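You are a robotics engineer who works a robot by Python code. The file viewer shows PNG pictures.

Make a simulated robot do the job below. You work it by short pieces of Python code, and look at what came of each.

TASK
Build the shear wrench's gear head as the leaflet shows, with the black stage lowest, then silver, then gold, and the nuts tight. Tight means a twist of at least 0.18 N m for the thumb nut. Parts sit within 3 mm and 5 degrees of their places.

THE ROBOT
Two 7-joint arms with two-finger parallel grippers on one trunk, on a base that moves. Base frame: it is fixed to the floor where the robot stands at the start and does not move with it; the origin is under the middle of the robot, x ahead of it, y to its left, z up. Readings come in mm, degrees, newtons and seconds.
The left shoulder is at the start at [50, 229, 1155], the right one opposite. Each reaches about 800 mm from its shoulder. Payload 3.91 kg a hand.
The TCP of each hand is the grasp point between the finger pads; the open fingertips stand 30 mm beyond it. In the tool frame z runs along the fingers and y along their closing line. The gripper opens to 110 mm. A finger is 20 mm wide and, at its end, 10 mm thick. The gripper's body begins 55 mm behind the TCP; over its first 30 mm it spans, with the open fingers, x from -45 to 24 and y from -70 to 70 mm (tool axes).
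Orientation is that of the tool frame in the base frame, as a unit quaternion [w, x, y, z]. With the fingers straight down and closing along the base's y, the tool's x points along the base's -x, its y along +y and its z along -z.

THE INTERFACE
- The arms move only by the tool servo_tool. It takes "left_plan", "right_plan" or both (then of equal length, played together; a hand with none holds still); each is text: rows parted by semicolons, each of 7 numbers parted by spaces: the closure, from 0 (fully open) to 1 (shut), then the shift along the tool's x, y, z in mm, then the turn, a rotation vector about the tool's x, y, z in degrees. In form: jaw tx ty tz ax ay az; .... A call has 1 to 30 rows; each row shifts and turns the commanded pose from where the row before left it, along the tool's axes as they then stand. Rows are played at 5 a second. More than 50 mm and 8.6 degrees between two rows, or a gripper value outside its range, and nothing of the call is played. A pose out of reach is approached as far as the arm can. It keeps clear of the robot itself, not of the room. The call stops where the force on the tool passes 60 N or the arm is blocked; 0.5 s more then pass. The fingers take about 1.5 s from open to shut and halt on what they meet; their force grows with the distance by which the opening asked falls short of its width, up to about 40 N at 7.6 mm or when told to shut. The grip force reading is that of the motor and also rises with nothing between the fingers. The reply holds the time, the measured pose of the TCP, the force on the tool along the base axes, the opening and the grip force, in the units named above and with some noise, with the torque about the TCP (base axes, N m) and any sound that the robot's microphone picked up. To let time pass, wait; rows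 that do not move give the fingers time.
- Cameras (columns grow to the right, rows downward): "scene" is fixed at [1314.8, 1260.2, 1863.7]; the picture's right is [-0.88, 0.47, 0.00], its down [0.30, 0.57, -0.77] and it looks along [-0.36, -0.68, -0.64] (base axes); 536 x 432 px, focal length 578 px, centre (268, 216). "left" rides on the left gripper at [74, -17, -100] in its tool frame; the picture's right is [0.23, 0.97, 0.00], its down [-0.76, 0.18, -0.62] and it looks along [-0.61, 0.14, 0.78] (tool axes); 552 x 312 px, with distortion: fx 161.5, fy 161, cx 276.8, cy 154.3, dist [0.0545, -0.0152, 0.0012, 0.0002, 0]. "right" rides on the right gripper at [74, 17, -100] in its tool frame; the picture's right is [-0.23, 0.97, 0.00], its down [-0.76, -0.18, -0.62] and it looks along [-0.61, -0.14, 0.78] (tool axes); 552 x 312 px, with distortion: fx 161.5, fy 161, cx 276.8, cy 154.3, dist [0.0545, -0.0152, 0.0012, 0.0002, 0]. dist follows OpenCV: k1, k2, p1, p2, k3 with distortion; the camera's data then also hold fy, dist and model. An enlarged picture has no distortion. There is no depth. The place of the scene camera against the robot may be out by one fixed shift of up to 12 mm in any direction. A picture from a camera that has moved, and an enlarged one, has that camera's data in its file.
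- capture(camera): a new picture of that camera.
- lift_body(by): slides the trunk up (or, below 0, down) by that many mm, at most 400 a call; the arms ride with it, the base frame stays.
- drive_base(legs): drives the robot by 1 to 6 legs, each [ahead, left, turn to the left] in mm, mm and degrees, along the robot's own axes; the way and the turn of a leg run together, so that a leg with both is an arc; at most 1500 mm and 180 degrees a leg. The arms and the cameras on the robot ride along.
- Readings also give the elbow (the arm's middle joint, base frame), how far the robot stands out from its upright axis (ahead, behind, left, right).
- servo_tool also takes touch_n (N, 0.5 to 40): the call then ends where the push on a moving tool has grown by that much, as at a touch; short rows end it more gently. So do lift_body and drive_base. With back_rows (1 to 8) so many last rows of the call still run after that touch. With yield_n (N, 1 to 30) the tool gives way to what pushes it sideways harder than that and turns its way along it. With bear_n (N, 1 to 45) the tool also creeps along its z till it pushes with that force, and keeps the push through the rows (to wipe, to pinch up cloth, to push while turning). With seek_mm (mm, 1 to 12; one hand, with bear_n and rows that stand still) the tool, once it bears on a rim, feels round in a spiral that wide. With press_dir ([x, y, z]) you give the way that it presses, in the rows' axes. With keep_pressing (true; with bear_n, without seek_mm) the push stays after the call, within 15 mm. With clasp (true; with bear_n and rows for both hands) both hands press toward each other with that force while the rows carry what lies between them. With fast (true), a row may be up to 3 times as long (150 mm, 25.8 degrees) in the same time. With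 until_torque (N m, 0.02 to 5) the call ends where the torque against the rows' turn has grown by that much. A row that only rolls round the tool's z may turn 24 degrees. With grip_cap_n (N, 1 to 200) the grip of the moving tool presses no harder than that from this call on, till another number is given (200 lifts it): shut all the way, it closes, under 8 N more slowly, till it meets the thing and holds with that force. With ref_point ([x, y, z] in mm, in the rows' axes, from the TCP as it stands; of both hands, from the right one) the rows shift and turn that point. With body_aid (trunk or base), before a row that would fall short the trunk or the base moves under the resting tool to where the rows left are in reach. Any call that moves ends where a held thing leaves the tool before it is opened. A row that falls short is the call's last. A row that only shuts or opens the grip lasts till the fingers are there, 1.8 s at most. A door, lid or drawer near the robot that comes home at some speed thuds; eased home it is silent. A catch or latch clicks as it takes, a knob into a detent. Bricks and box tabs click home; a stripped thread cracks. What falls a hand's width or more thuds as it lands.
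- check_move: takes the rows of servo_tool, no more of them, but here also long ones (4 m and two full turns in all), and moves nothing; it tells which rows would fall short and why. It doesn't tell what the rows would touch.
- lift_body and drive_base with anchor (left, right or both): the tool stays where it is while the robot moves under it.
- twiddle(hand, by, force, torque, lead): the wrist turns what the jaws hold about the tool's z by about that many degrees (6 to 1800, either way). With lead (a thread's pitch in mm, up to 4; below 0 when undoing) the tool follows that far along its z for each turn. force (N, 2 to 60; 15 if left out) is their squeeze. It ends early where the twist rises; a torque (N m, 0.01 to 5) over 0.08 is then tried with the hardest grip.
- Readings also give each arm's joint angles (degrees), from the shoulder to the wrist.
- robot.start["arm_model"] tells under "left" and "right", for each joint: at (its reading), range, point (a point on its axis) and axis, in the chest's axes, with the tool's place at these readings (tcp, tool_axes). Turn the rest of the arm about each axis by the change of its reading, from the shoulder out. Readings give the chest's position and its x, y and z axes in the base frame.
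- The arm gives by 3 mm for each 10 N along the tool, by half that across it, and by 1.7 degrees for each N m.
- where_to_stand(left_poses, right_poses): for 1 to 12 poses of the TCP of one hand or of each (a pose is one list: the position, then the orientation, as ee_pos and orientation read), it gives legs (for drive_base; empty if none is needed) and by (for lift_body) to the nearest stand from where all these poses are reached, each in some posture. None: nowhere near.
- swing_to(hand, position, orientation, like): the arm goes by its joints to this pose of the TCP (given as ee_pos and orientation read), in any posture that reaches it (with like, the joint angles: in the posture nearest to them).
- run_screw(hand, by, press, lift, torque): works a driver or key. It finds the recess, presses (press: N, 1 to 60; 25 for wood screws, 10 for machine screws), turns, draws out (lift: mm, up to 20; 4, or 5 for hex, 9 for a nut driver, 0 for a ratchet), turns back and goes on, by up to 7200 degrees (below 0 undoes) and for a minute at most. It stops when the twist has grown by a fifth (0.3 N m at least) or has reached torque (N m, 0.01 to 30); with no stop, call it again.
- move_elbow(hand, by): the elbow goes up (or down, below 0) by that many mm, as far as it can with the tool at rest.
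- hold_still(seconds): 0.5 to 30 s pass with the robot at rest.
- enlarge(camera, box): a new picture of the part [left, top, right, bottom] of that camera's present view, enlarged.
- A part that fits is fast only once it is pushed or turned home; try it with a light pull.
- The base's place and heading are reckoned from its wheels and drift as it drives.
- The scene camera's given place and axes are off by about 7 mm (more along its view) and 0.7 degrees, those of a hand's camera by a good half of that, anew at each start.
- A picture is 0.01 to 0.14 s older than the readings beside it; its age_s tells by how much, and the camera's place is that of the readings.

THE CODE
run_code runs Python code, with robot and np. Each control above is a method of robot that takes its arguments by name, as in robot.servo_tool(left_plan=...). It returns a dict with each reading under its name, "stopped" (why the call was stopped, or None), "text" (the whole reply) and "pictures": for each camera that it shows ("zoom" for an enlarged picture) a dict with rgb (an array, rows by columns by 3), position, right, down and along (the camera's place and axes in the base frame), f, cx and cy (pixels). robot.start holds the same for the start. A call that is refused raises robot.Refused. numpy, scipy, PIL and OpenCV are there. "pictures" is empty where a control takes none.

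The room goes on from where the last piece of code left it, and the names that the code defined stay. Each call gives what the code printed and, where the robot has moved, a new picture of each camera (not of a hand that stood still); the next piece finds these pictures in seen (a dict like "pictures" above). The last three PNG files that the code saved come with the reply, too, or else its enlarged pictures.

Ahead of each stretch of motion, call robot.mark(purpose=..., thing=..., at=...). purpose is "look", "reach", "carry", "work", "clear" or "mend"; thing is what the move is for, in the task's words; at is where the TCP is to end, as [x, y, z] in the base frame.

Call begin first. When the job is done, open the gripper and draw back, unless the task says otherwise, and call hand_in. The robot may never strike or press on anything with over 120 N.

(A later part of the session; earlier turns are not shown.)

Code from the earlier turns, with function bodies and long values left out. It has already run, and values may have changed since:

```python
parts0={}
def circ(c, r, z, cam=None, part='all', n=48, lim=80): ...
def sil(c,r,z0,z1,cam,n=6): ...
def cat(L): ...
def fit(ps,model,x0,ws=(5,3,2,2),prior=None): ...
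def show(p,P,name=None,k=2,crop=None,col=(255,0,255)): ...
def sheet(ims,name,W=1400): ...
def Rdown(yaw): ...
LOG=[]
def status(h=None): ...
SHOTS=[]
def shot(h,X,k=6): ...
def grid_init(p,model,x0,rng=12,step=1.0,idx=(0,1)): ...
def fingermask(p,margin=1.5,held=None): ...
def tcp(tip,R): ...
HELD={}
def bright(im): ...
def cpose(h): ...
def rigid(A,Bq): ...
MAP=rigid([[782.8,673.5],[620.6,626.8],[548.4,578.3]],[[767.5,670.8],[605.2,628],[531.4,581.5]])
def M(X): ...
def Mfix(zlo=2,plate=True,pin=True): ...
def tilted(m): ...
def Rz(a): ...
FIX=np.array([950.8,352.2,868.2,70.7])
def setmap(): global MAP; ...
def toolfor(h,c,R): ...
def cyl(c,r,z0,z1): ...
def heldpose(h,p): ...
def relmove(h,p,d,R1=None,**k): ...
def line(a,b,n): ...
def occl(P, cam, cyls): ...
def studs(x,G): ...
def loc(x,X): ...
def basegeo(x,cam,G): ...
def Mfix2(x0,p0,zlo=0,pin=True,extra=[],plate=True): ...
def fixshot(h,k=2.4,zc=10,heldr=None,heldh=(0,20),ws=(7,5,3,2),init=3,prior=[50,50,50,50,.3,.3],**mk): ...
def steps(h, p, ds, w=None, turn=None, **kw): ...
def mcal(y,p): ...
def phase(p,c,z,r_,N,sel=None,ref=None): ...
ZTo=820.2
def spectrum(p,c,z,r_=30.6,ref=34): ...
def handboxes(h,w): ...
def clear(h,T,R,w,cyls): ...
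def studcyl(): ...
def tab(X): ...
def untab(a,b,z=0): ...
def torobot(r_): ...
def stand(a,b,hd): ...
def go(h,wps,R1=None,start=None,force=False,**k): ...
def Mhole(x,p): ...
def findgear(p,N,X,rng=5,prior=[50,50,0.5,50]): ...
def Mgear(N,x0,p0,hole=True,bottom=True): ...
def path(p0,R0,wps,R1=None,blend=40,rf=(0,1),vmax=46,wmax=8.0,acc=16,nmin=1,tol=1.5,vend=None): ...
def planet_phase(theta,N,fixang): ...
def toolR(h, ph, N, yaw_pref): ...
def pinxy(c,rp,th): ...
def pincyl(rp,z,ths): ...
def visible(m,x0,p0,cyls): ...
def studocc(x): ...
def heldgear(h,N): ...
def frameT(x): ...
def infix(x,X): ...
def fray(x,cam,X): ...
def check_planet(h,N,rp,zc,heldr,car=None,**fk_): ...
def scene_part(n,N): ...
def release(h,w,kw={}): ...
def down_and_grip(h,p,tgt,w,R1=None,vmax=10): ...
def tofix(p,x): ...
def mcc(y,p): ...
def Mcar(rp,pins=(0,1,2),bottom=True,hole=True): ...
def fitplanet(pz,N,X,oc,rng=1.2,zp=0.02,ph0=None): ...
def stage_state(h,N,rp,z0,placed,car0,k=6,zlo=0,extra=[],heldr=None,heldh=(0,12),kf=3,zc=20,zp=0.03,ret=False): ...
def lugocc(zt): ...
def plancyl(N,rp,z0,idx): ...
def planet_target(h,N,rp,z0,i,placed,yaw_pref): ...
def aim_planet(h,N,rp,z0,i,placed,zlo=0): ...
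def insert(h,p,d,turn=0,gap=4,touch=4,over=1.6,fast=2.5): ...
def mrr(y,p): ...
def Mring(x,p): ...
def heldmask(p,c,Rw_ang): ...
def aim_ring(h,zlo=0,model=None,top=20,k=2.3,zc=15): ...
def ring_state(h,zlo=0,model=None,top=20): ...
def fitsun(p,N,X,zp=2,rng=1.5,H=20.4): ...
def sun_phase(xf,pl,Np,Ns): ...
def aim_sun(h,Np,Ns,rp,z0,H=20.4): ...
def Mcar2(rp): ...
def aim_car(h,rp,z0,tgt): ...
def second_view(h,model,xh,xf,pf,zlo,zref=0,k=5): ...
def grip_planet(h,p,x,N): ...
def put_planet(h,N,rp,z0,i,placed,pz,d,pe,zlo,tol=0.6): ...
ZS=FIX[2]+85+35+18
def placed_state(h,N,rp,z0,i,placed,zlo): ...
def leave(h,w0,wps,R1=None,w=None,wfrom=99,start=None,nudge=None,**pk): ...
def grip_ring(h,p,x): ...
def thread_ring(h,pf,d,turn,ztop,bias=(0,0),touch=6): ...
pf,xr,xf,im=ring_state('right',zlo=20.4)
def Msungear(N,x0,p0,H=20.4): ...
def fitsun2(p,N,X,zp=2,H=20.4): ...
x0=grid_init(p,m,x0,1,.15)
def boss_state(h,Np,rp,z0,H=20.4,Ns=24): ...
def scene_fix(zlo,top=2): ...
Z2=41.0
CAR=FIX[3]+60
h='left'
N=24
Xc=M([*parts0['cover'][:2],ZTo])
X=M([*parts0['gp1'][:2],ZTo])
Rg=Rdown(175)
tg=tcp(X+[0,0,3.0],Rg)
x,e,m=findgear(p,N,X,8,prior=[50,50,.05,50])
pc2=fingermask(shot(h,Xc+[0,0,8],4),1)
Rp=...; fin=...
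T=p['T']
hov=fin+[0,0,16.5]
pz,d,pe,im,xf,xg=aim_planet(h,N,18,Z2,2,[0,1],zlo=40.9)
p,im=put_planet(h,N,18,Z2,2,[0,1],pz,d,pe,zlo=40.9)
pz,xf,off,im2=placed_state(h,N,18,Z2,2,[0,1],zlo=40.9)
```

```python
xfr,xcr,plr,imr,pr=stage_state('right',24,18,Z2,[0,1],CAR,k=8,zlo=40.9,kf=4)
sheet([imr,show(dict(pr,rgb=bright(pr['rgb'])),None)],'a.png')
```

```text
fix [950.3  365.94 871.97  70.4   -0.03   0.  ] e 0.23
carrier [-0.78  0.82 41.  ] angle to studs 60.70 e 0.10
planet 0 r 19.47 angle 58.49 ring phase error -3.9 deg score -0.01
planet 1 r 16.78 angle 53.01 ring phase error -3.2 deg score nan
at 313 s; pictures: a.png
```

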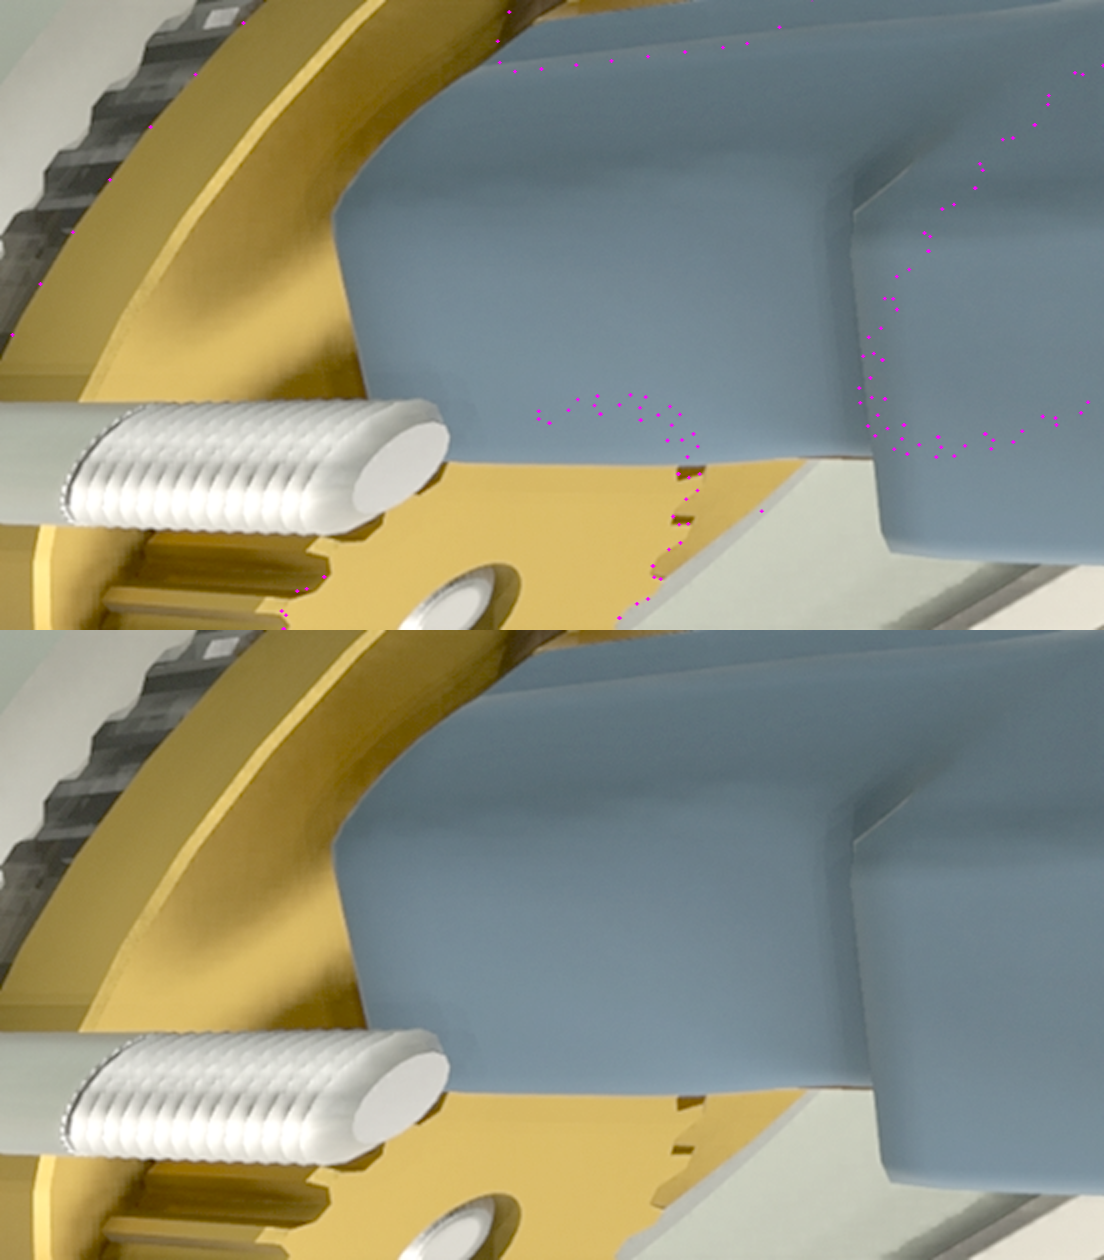

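```python
ims=[]
for hh,xf_,i in(('right',xfr,0),('left',xf,1)):
    c,Rf=frameT(xf_);a=np.radians(60+120*i);X=c+Rf@[18*np.cos(a),18*np.sin(a)+.5,61.05]
    q=shot(hh,X,14 if hh=='right' else 20)
    mh=lambda x,p:circ(x,3.3,x[2],n=40)
    xh_,e=fit(q,mh,grid_init(q,mh,X,2,.1),ws=(5,4,3),prior=[50,50,.001])
    mp=lambda x,p:circ(x,2.0,x[2],n=30)
    xp_,e2=fit(q,mp,xh_-[0,0,.5],ws=(6,4,3),prior=[50,50,.001])
    print(hh,i,'hole',infix(xf_,xh_),e,'pin',infix(xf_,xp_),e2)
    ims.append(show(q,np.vstack([mh(xh_,q)[0],mp(xp_,q)[0]])))
print('carrier R',infix(xfr,xcr[:3]))
sheet(ims,'a.png')
```

```text
right 0 hole [10.08 16.68 61.05] 0.6061080705346584 pin [10.34 16.6  60.55] 1.04796065090544
left 1 hole [-17.38   1.09  61.05] 0.6900889786440156 pin [-17.38   1.22  60.55] 1.0055677726450942
carrier R [ 0.49  1.   41.  ]
at 313 s; pictures: a.png
```

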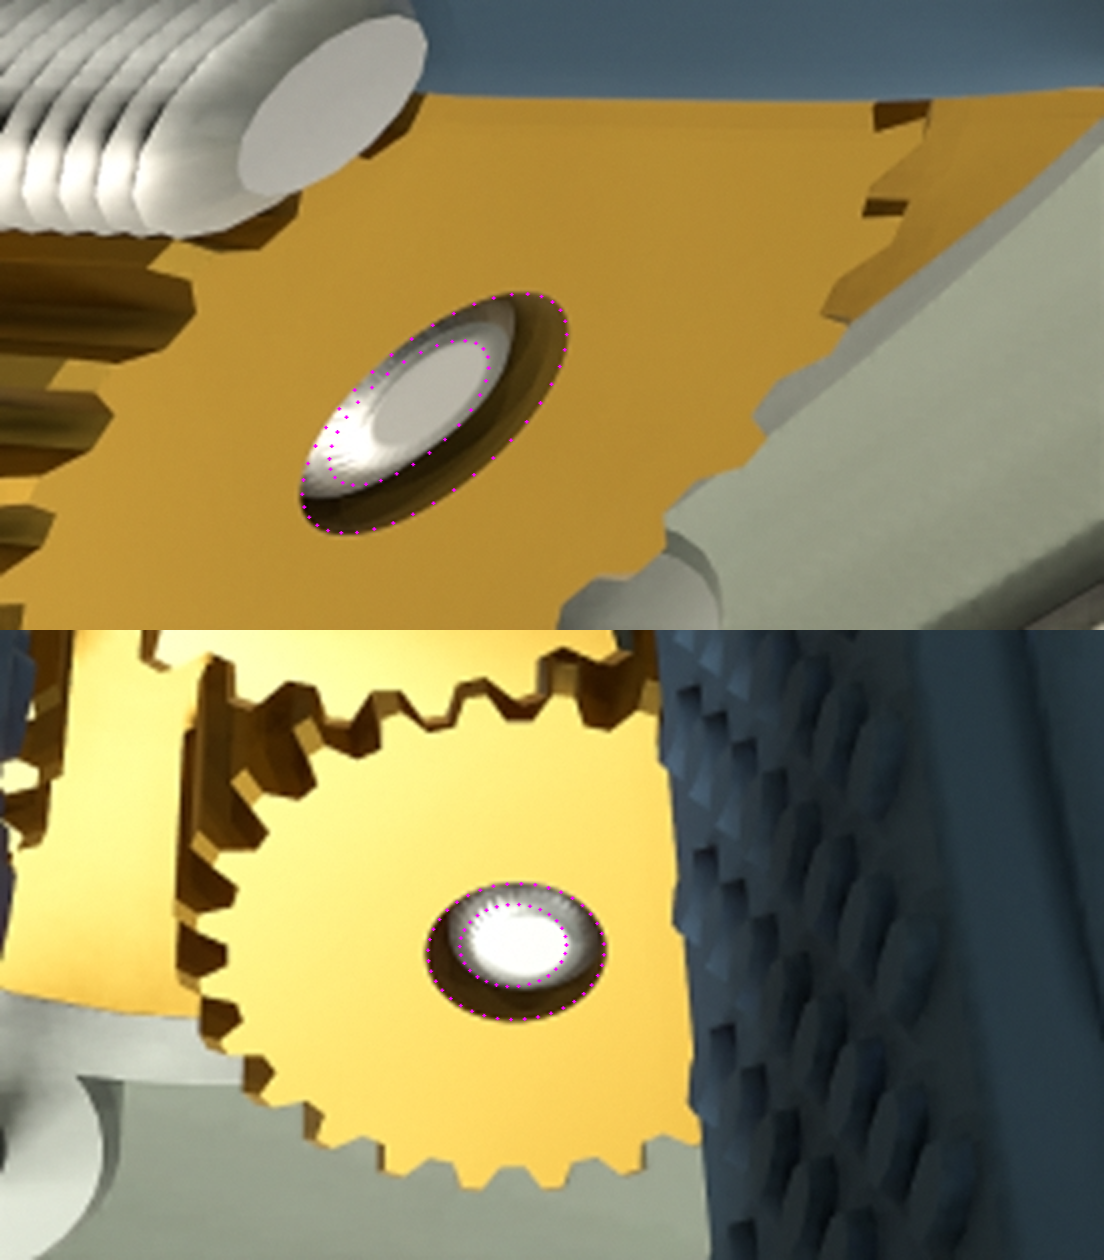

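```python
print(LOG[-1]['text'][:900])
c299=[(i,round(s['clock'],1),s['h'],s['rgb'].shape,round(s['f'])) for i,s in enumerate(SHOTS) if 298.5<s['clock']<300];print(c299)
q=SHOTS[c299[-1][0]];xf299=np.array([949.01,365.76,868.66,70.09,0.11,0.07]);c,Rf=frameT(xf299)
def mpin(x,p):
    cam=p['position'];z=x[2]
    return cat([sil(x,2.95,z+9,z+18,cam),circ(x,2.95,z+8,cam,'near',n=20),circ(x,2.95,z+18.6,cam,'far',n=20,lim=80)])
X=c+Rf@[9.2,-15,41];xp_,e=fit(q,mpin,X,ws=(4,3,2),prior=[50,50,.001]);print('pin2',infix(xf299,xp_),e)
X=c+Rf@[-17.5,.8,61.05];xh_,e=fit(q,mh,grid_init(q,mh,X,2,.1),ws=(3,2),prior=[50,50,.001]);print('hole1',infix(xf299,xh_),e)
X=c+Rf@[9,16,61.05];xh0,e=fit(q,mh,grid_init(q,mh,X,2,.1),ws=(3,2),prior=[50,50,.001]);print('hole0',infix(xf299,xh0),e)
pg,xg,e,mg=heldgear(h,24);print(infix(xf,xg[:3]),e)
sheet([show(q,np.vstack([mpin(xp_,q)[0],mh(xh_,q)[0],mh(xh0,q)[0]])),show(pg,mg(xg,pg)[0])],'a.png')
```

```text
clock: 313.0
left_ee_pos: [965.5, 367.4, 961.0]
left_orientation: [0.003, 0.991, 0.137, -0.001]
left_contact_force: [-1.0, -0.8, -0.2]
left_moment: [0.01, -0.04, 0.02]
left_gripper_width: 22.2
left_finger_force: 19.1
left_joint angles: [86.9, 10.0, -86.2, 92.4, 86.9, -93.6, 87.6]
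left_elbow: [1080.0, 89.5, 1133.8]
right_ee_pos: [988.0, 578.4, 998.0]
right_orientation: [0.001, 0.985, -0.173, 0.002]
right_contact_force: [0.1, -0.6, -0.3]
right_moment: [-0.02, -0.01, 0.04]
right_gripper_width: 29.9
right_finger_force: 0.2
right_joint angles: [100.2, 62.5, -93.8, 126.5, -82.8, 91.4, -85.6]
right_elbow: [1090.1, 862.0, 1179.4]
left joints allow a turn about the tool's z of: [260.0, -90.0]
trunk travel left (down, up): [-370.0, 133.0]
robot x, y, heading: [1384.2, 413.7, -169.7]
stands out: [465.0, 295.0, 316.0, 555.0]
chest position: [1384.0, 414.7, 1149.6]
chest axes: [[-0.9833, -0.1821, 0.0
[(208, 299.1, 'left', (315, 552, 3), 974), (209, 299.1, 'left', (315, 552, 3), 332), (210, 299.1, 'left', (315, 552, 3), 974), (211, 299.1, 'left', (315, 552, 3), 332), (212, 299.1, 'left', (315, 552, 3), 652)]
pin2 [  9.37 -14.81  41.  ] 0.26895019293886024
hole1 [-17.3    0.9   61.05] 0.2500355769132423
hole0 [ 8.98 16.63 61.05] nan
[  9.36 -15.3   60.25] 0.207298234938307
at 313 s; pictures: a.png
```

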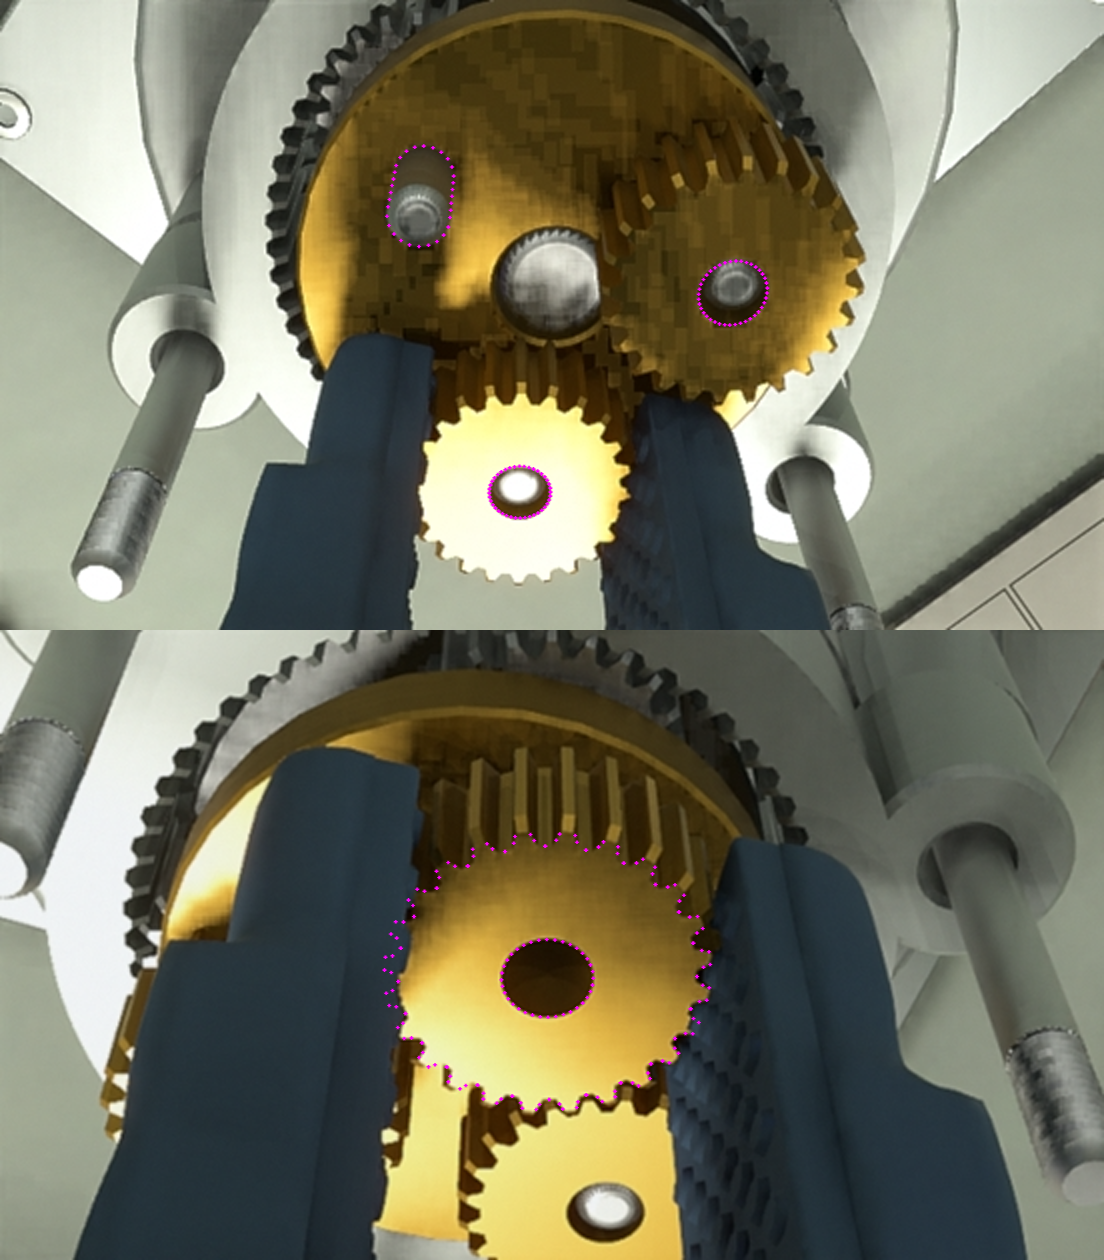

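```python
c,Rf=frameT(xf);s=Rf@[0,0.6,0]
robot.mark(purpose='mend',thing='gold planet',at=[float(v) for v in pz['T']+s-[0,0,11]])
r=steps(h,pz,[[s[0],s[1],0],[0,0,-1],[0,0,-1],[0,0,-1.2],[0,0,-2],[0,0,-2.2],[0,0,-2],[0,0,-1.4],[0,0,-1.3]],touch_n=6);status(h)
pz,xf,off,im2=placed_state(h,N,18,Z2,2,[0,1],zlo=40.9);sheet([im2],'a.png')
```

```text
left [966.  367.2 951.2] yaw -164.26 tilt [-0.2  -0.26] F [1.7, 0.1, 2.7] M [0.0, 0.03, 0.0] w 22.2 19.4 q [ 86  10 -87  92  86 -93  88]
t 314.9 base [1384.2, 413.7, -169.7] chest [1384.2, 414.7, 1149.6] stopped None
fix [949.13 363.93 867.8   70.15   0.05   0.04] e 0.23
carrier [-0.77  0.27 41.  ] angle to studs 59.95 e 0.29
planet 0 r 18.71 angle 61.22 ring phase error -5.7 deg score nan
planet 1 r 17.63 angle 55.71 ring phase error -7.2 deg score 0.05
held gear in fix [  9.09 -15.35  50.34] off nominal [0.09 0.24]
at 315 s; pictures: scene, left, a.png
```

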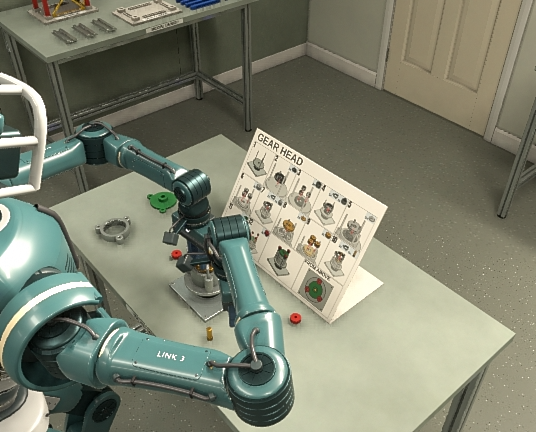

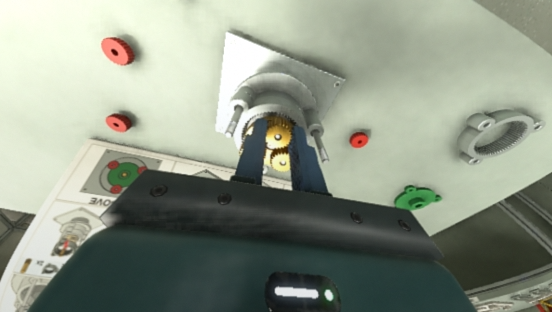

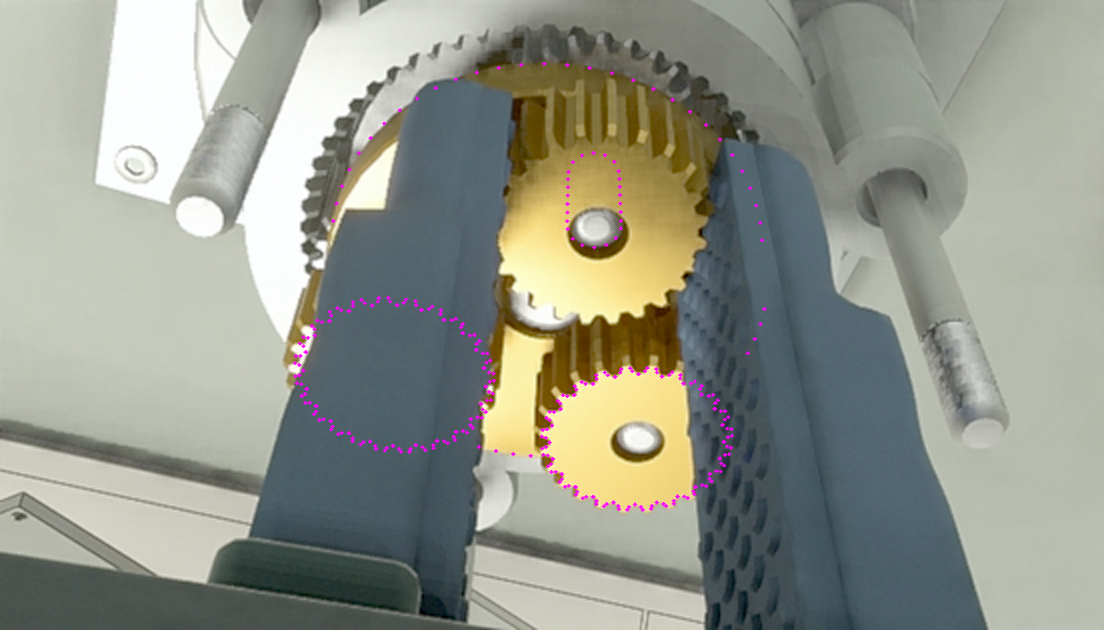

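```python
X=M([*parts0['ring1'][:2],ZTo]);a0=-31.4+MAP[2];print(X,a0)
pr=fingermask(shot(h,X+[0,0,12],5),1);x0=grid_init(pr,Mring,np.r_[X,a0],8,1);xr,e=fit(pr,Mring,x0,ws=(8,5,3,2),prior=[50,50,.3,50]);print(xr,e)
sheet([show(pr,Mring(xr,pr)[0])],'a.png')
```

```text
Traceback (most recent call last):
  File "code133", line 1, in <module>
    X=M([*parts0['ring1'][:2],ZTo]);a0=-31.4+MAP[2];print(X,a0)
          ~~~~~~^^^^^^^^^
KeyError: 'ring1'
at 315 s; pictures: none, as the robot has not moved
```

```python
print(parts0.keys())
X=M([1124.3,34.3,ZTo]);a0=-31.4+MAP[2];print(X,a0)
pr=fingermask(shot(h,X+[0,0,12],5),1);x0=grid_init(pr,Mring,np.r_[X,a0],8,1);xr,e=fit(pr,Mring,x0,ws=(8,5,3,2),prior=[50,50,.3,50]);print(xr,e)
sheet([show(pr,Mring(xr,pr)[0])],'a.png')
```

```text
dict_keys(['bp1', 'bp2', 'sp1', 'sp2', 'sp3', 'gp1', 'gp2', 'gp3', 'bc', 'sc', 'gc', 'bs', 'ss', 'gs', 'cover', 'n1', 'n2', 'n3', 'bp3'])
[1074.8    46.56  820.2 ] -33.48000000000001
[1071.48   47.76  817.88  -33.33] 0.2794300922329506
at 315 s; pictures: a.png
```

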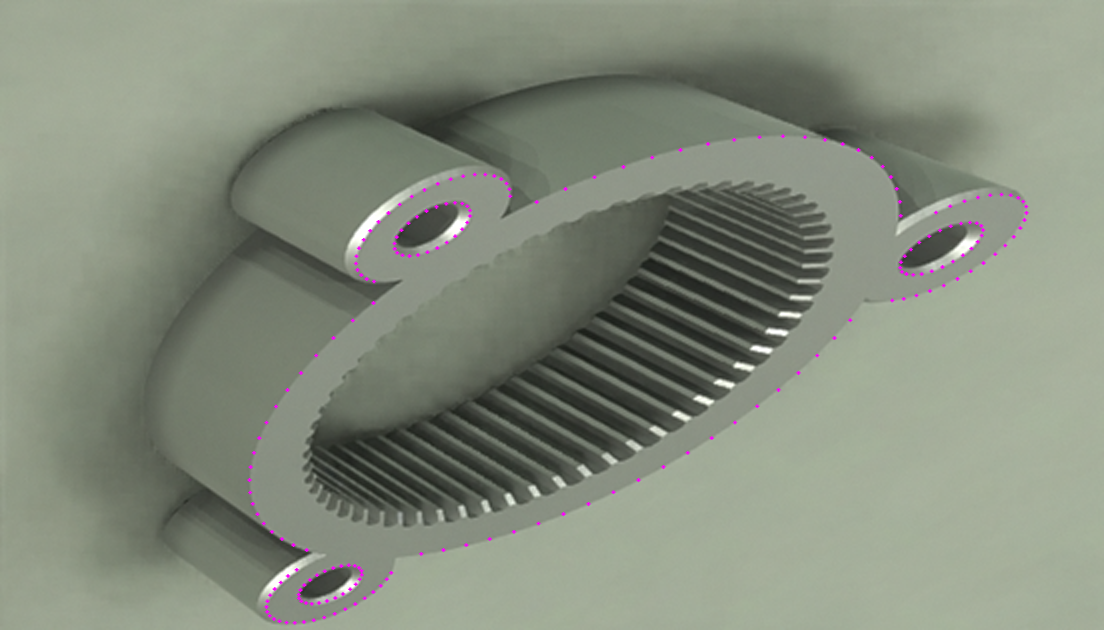

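```python
xr=np.array([1073,47.2,ZTo,206.7]);Rg=Rdown(xr[3]);tg=xr[:3]+[0,0,38]-2*Rg[:,0];T=pz['T']
robot.mark(purpose='reach',thing='ring',at=[float(v) for v in tg])
r=leave(h,29.5,[np.r_[T[:2],ZS+6],np.r_[tg[:2],ZS],tg+[0,0,28]],Rg,w=90,start=(T,pz['R']),blend=[22,80],rf=(.25,.85));status(h)
p=fingermask(shot(h,xr[:3]+[0,0,15],2.6),1);x0=grid_init(p,Mring,xr,6,.5);x,e=fit(p,Mring,x0,ws=(6,4,3,2,1.5));print(x,e,p['R'].T@(x[:3]-p['T']))
ims=[show(p,Mring(x,p)[0],k=1)]
xfr,xcr,plr,imr,pr=stage_state('right',24,18,Z2,[0,1,2],CAR,k=5,zlo=40.9,kf=4);sheet(ims+[imr],'a.png')
if e<.4 and abs(x[2]-ZTo)<3: p=grip_ring(h,p,x)
```

```text
left [1072.7   47.7  885.8] yaw -153.04 tilt [0.33 0.08] F [-0.5, 0.4, 0.0] M [0.0, 0.06, 0.02] w 89.6 0.0 q [ 74  71 -86 120  80 -83  65]
t 319.5 base [1384.2, 413.7, -169.7] chest [1384.2, 415.1, 1151.4] stopped None
[1072.58   48.08  818.13  206.45] 0.23206883988789923 [-0.15 -1.35 68.67]
fix [949.88 365.3  871.09  70.33   0.05   0.  ] e 0.25
planet 0 r 19.34 angle 59.41 ring phase error -2.1 deg score 0.87
planet 1 r 16.87 angle 55.81 ring phase error -7.2 deg score 0.33
planet 2 r 17.18 angle 61.62 ring phase error 2.5 deg score 0.31
left [1069.    48.1  854.3] yaw -153.51 tilt [-0.33 -0.08] F [0.0, 0.7, -0.6] M [-0.07, 0.08, 0.02] w 75.8 28.3 q [ 70  70 -88 118  76 -78  65]
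t 321.3 base [1384.2, 413.7, -169.7] chest [1384.2, 415.1, 1151.4] stopped None
[1071.89   49.38  818.89  206.51] 0.18661199947210855 [ 3.12  0.14 35.47] 206.48212531033045
at 321 s; pictures: scene, left, a.png
```

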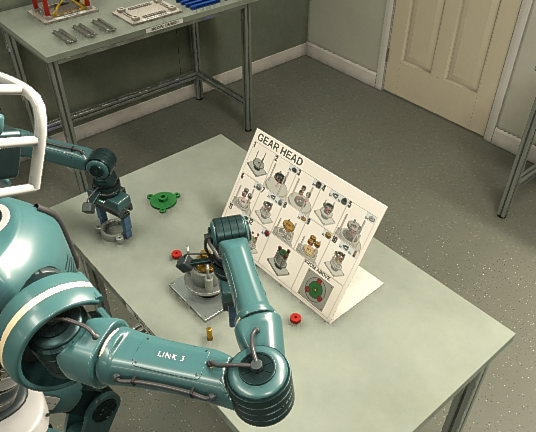

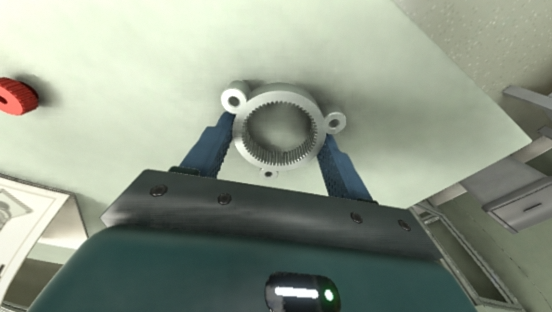

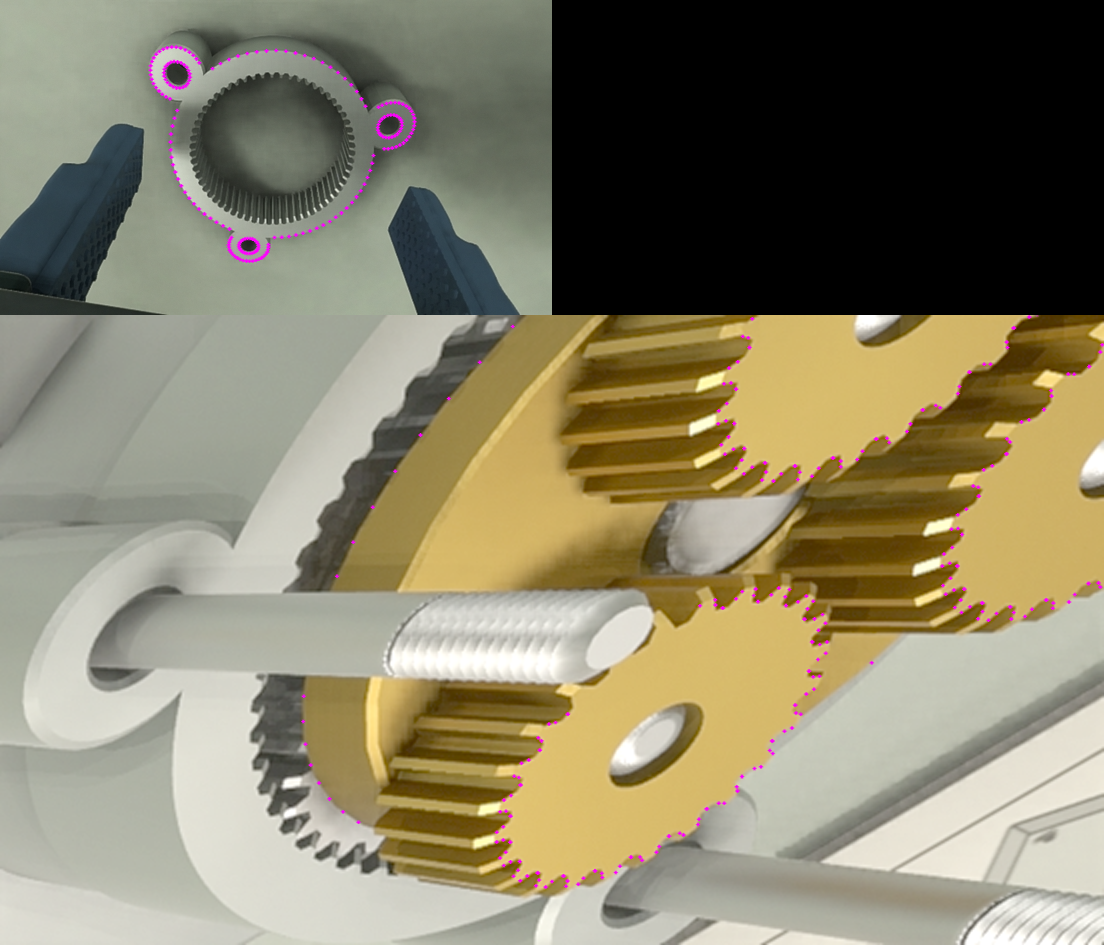

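```python
Rp=Rz(FIX[3]+120)@HELD[h]['R'].T;fin=toolfor(h,FIX[:3]+[0,0,Z2],Rp);hov=toolfor(h,FIX[:3]+[0,0,85+6],Rp);print(fin,hov)
robot.mark(purpose='carry',thing='ring',at=[float(v) for v in fin])
T=p['T']
r=go(h,[np.r_[T[:2],hov[2]+18],hov+[0,0,18],hov],Rp,start=(T,p['R']),blend=[80,16],rf=(.1,.8));status(h)
pf,d,turn,xr,xf,im=aim_ring(h,zlo=40.9);sheet([im],'a.png')
```

```text
[947.03 363.76 945.79] [947.03 363.76 995.79]
left [948.9 362.3 995.3] yaw -170.02 tilt [-0.1  -0.12] F [0.2, -0.4, -3.8] M [0.0, 0.01, 0.01] w 75.3 32.0 q [ 90   9 -83  88  89 -97  78]
t 324.9 base [1384.2, 413.7, -169.7] chest [1384.0, 415.1, 1151.8] stopped None
held [ 951.82  362.32  960.37 -170.     -0.17    0.03] 0.20 [ 2.97  0.17 35.52]
fix [949.34 363.21 868.48  69.98   0.12  -0.19] 0.20
to stud tops [-2.75  0.72 -6.9 ] turn -0.02
at 325 s; pictures: scene, left, a.png
```

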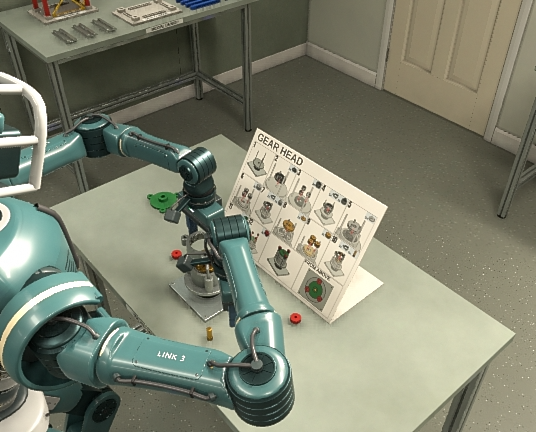

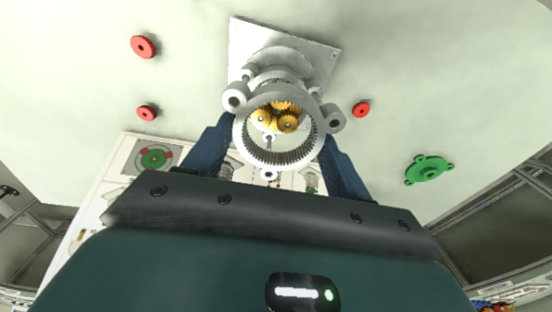

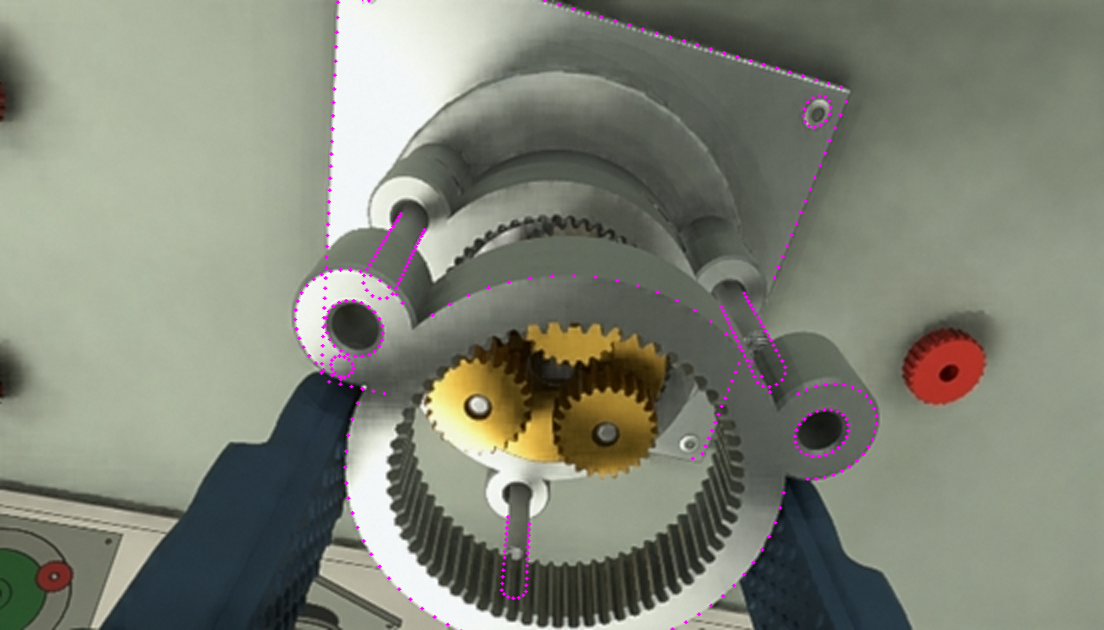

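```python
dz=d[2]+2.5
r=steps(h,pf,[[d[0]*.5,d[1]*.5,dz*.4],[d[0]*.5,d[1]*.5,dz*.4],[0,0,dz*.2]],turn=[turn,0,0])
pf,d,turn,xr,xf,im=aim_ring(h,zlo=40.9)
assert np.hypot(*d[:2])<1.8
r=thread_ring(h,pf,d,turn,61.1);status(h)
pf,xr,xf,im=ring_state(h,zlo=40.9);sheet([im],'a.png')
```

```text
held [ 948.46  364.34  956.05 -169.98   -0.22   -0.06] 0.20 [ 2.98  0.18 35.51]
fix [949.94 364.6  868.61  69.98   0.07  -0.2 ] 0.20
to stud tops [ 1.19  0.16 -2.45] turn -0.04
left [945.2 364.3 967.2] yaw -170.02 tilt [-0.1  -0.12] F [0.7, -0.2, -3.3] M [-0.01, -0.02, 0.04] w 75.3 32.5 q [ 87   9 -85  88  86 -94  78]
t 327.8 base [1384.2, 413.7, -169.7] chest [1384.0, 415.2, 1151.8] stopped None
in fix [-0.25  1.05 63.06] turn -0.09 tilt [-0.15 -0.03] tool [ 3.04  0.17 35.45] 0.06 0.22
at 328 s; pictures: scene, left, a.png
```

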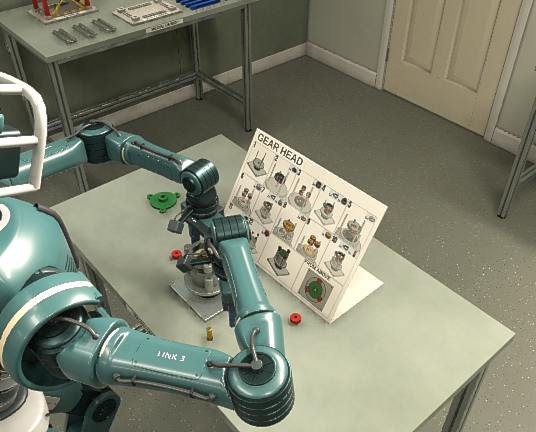

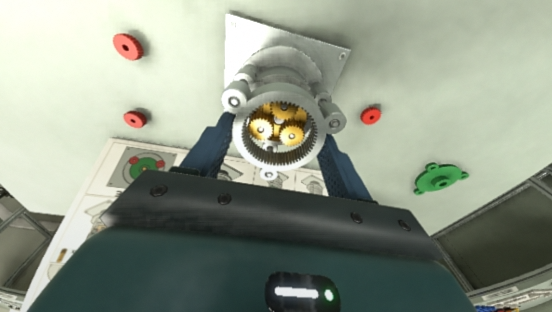

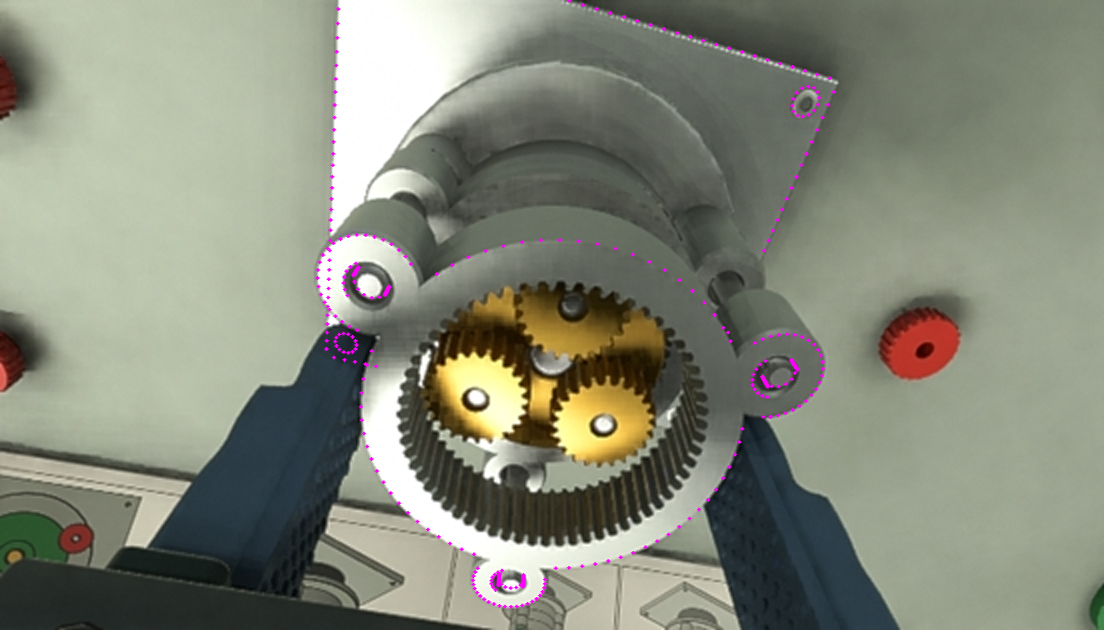

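```python
c,Rf=frameT(xf);s=Rf@[0.3,-0.3,0]
r=steps(h,pf,[[s[0],s[1],-1]]+[[0,0,-v] for v in(1.4,1.4,1.6,3,4,4,2.6,1.8,1.4,1.4)],touch_n=6);status(h)
pf,xr,xf,im=ring_state(h,zlo=40.9);sheet([im],'a.png')
```

```text
left [946.4 364.3 945.6] yaw -170.02 tilt [-0.22 -0.13] F [-1.1, 0.2, 0.8] M [-0.1, -0.12, 0.01] w 75.3 31.5 q [ 85   9 -86  88  84 -92  78]
t 330.2 base [1384.2, 413.7, -169.7] chest [1384.1, 415.2, 1151.8] stopped None
in fix [ 0.3   0.19 41.28] turn 0.04 tilt [-0.21  0.32] tool [ 2.9   0.21 35.59] 0.08 0.22
at 330 s; pictures: scene, left, a.png
```

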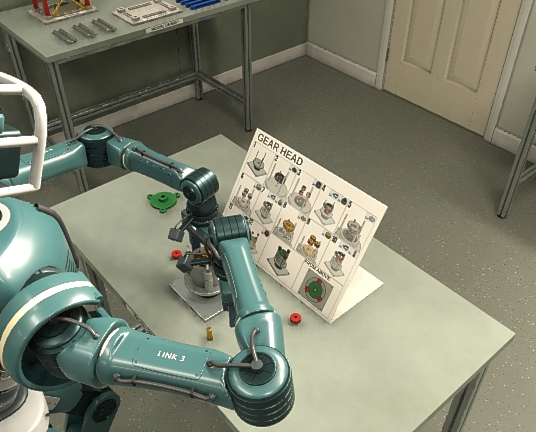

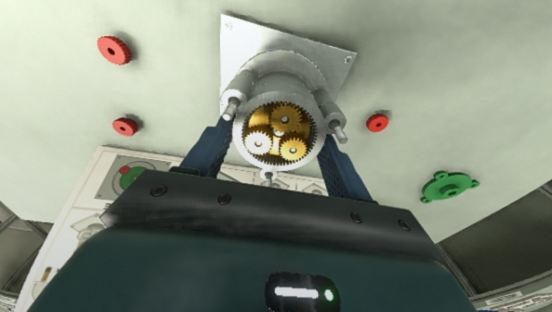

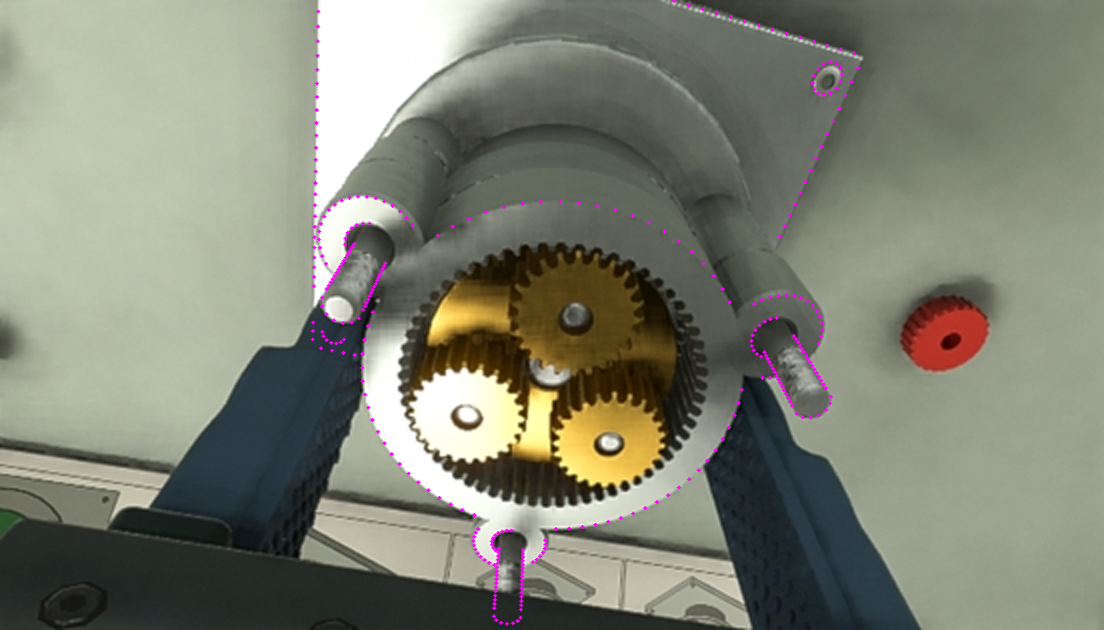

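```python
T=pf['T'];W=untab(-35,225,1015)
robot.mark(purpose='clear',thing='ring',at=[float(v) for v in W])
r=leave(h,86,[np.r_[T[:2],ZS+10],W],Rdown(172),w=44,start=(T,pf['R']),rf=(.35,1),blend=22);status(h)
pc3=fingermask(shot(h,Xc+[0,0,8],6),1)
xf,xc,pl_,im,pz=stage_state(h,24,18,Z2,[0,1,2],CAR,k=6,zlo=61.4,kf=4)
sheet([im,show(pc3,None,k=1)],'a.png')
```

```text
left [1021.8  146.9 1011.6] yaw 172.09 tilt [0.13 0.22] F [-0.2, 0.7, -0.2] M [0.0, -0.01, 0.04] w 44.1 0.1 q [  87   51  -77  115   93 -100   46]
t 333.9 base [1384.2, 413.7, -169.7] chest [1383.7, 415.2, 1152.8] stopped None
fix [948.91 364.51 869.98  70.12  -0.06  -0.01] e 0.07
planet 0 r 17.92 angle 61.83 ring phase error 1.5 deg score 0.71
planet 1 r 18.24 angle 58.85 ring phase error -2.6 deg score 0.61
planet 2 r 17.43 angle 56.11 ring phase error -5.7 deg score 0.71
at 334 s; pictures: scene, left, a.png
```

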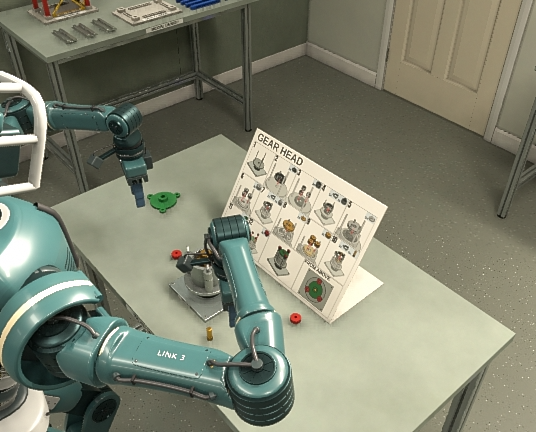

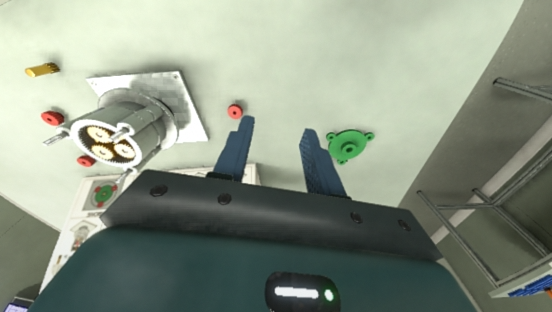

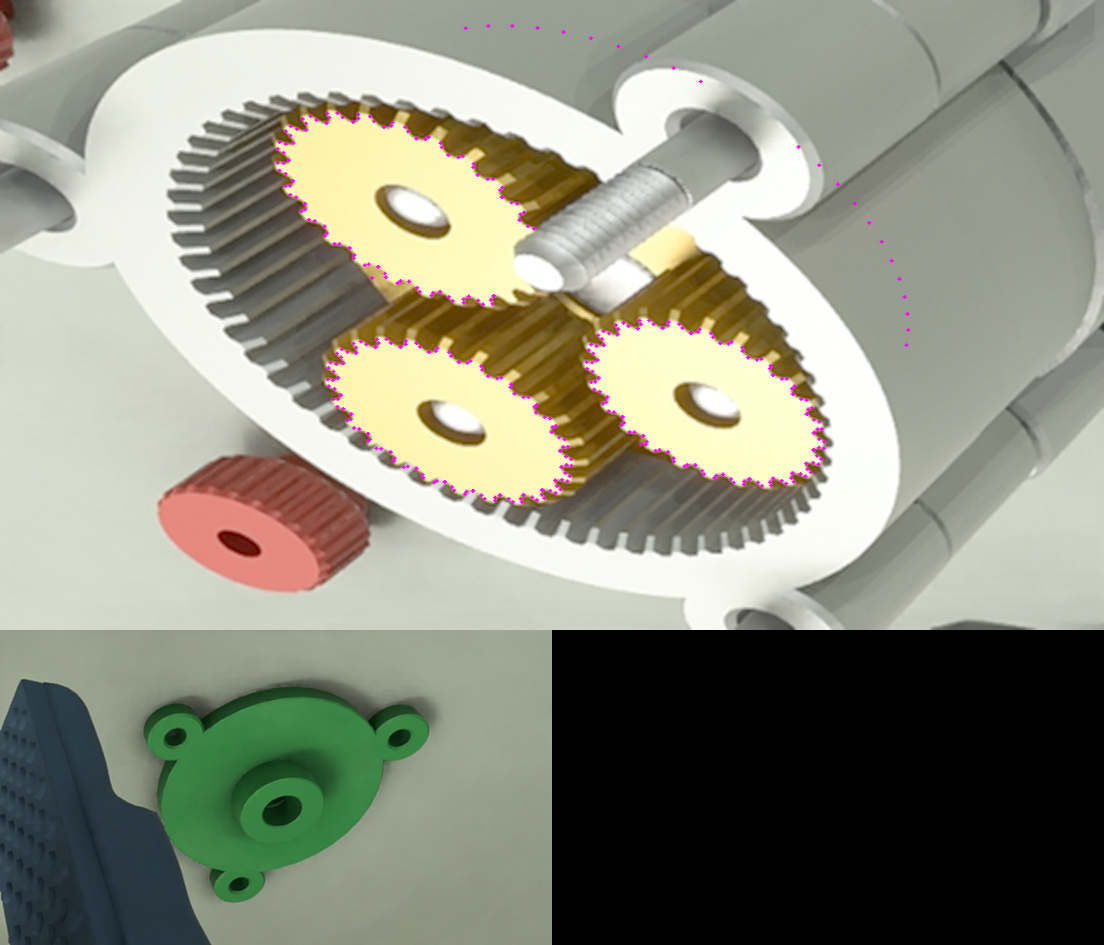

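```python
Xs=M([*parts0['gs'][:2],ZTo]);print(Xs)
q1=fingermask(shot('right',Xs+[0,0,20],10),1);q2=fingermask(shot('left',Xs+[0,0,20],9),1)
def Mgs(x,p):
    cam=p['position'];H=x[3]
    return cat([circ(x,5.95,x[2]+H-1.2,cam,'far',n=30,lim=85),circ(x,5.95,x[2]+12,cam,'near',n=30),sil(x,5.95,x[2]+13,x[2]+H-2,cam,n=12),circ(x,4.75,x[2]+H,cam,'near',n=24),sil(x,6.9,x[2]+1,x[2]+11,cam)])
ims=[]
for q in(q1,q2):
    x0=grid_init(q,Mgs,np.r_[Xs,41],7,.5);x,e=fit(q,Mgs,x0,ws=(8,5,3,2),prior=[50,50,.05,50]);print(x,e);ims.append(show(q,Mgs(x,q)[0]))
sheet(ims,'a.png')
```

```text
[1012.24  500.61  820.2 ]
[1009.31  495.63  820.2    36.51] 0.2545757821618365
[1009.55  495.22  820.2    40.84] 0.2891403683309616
at 334 s; pictures: a.png
```

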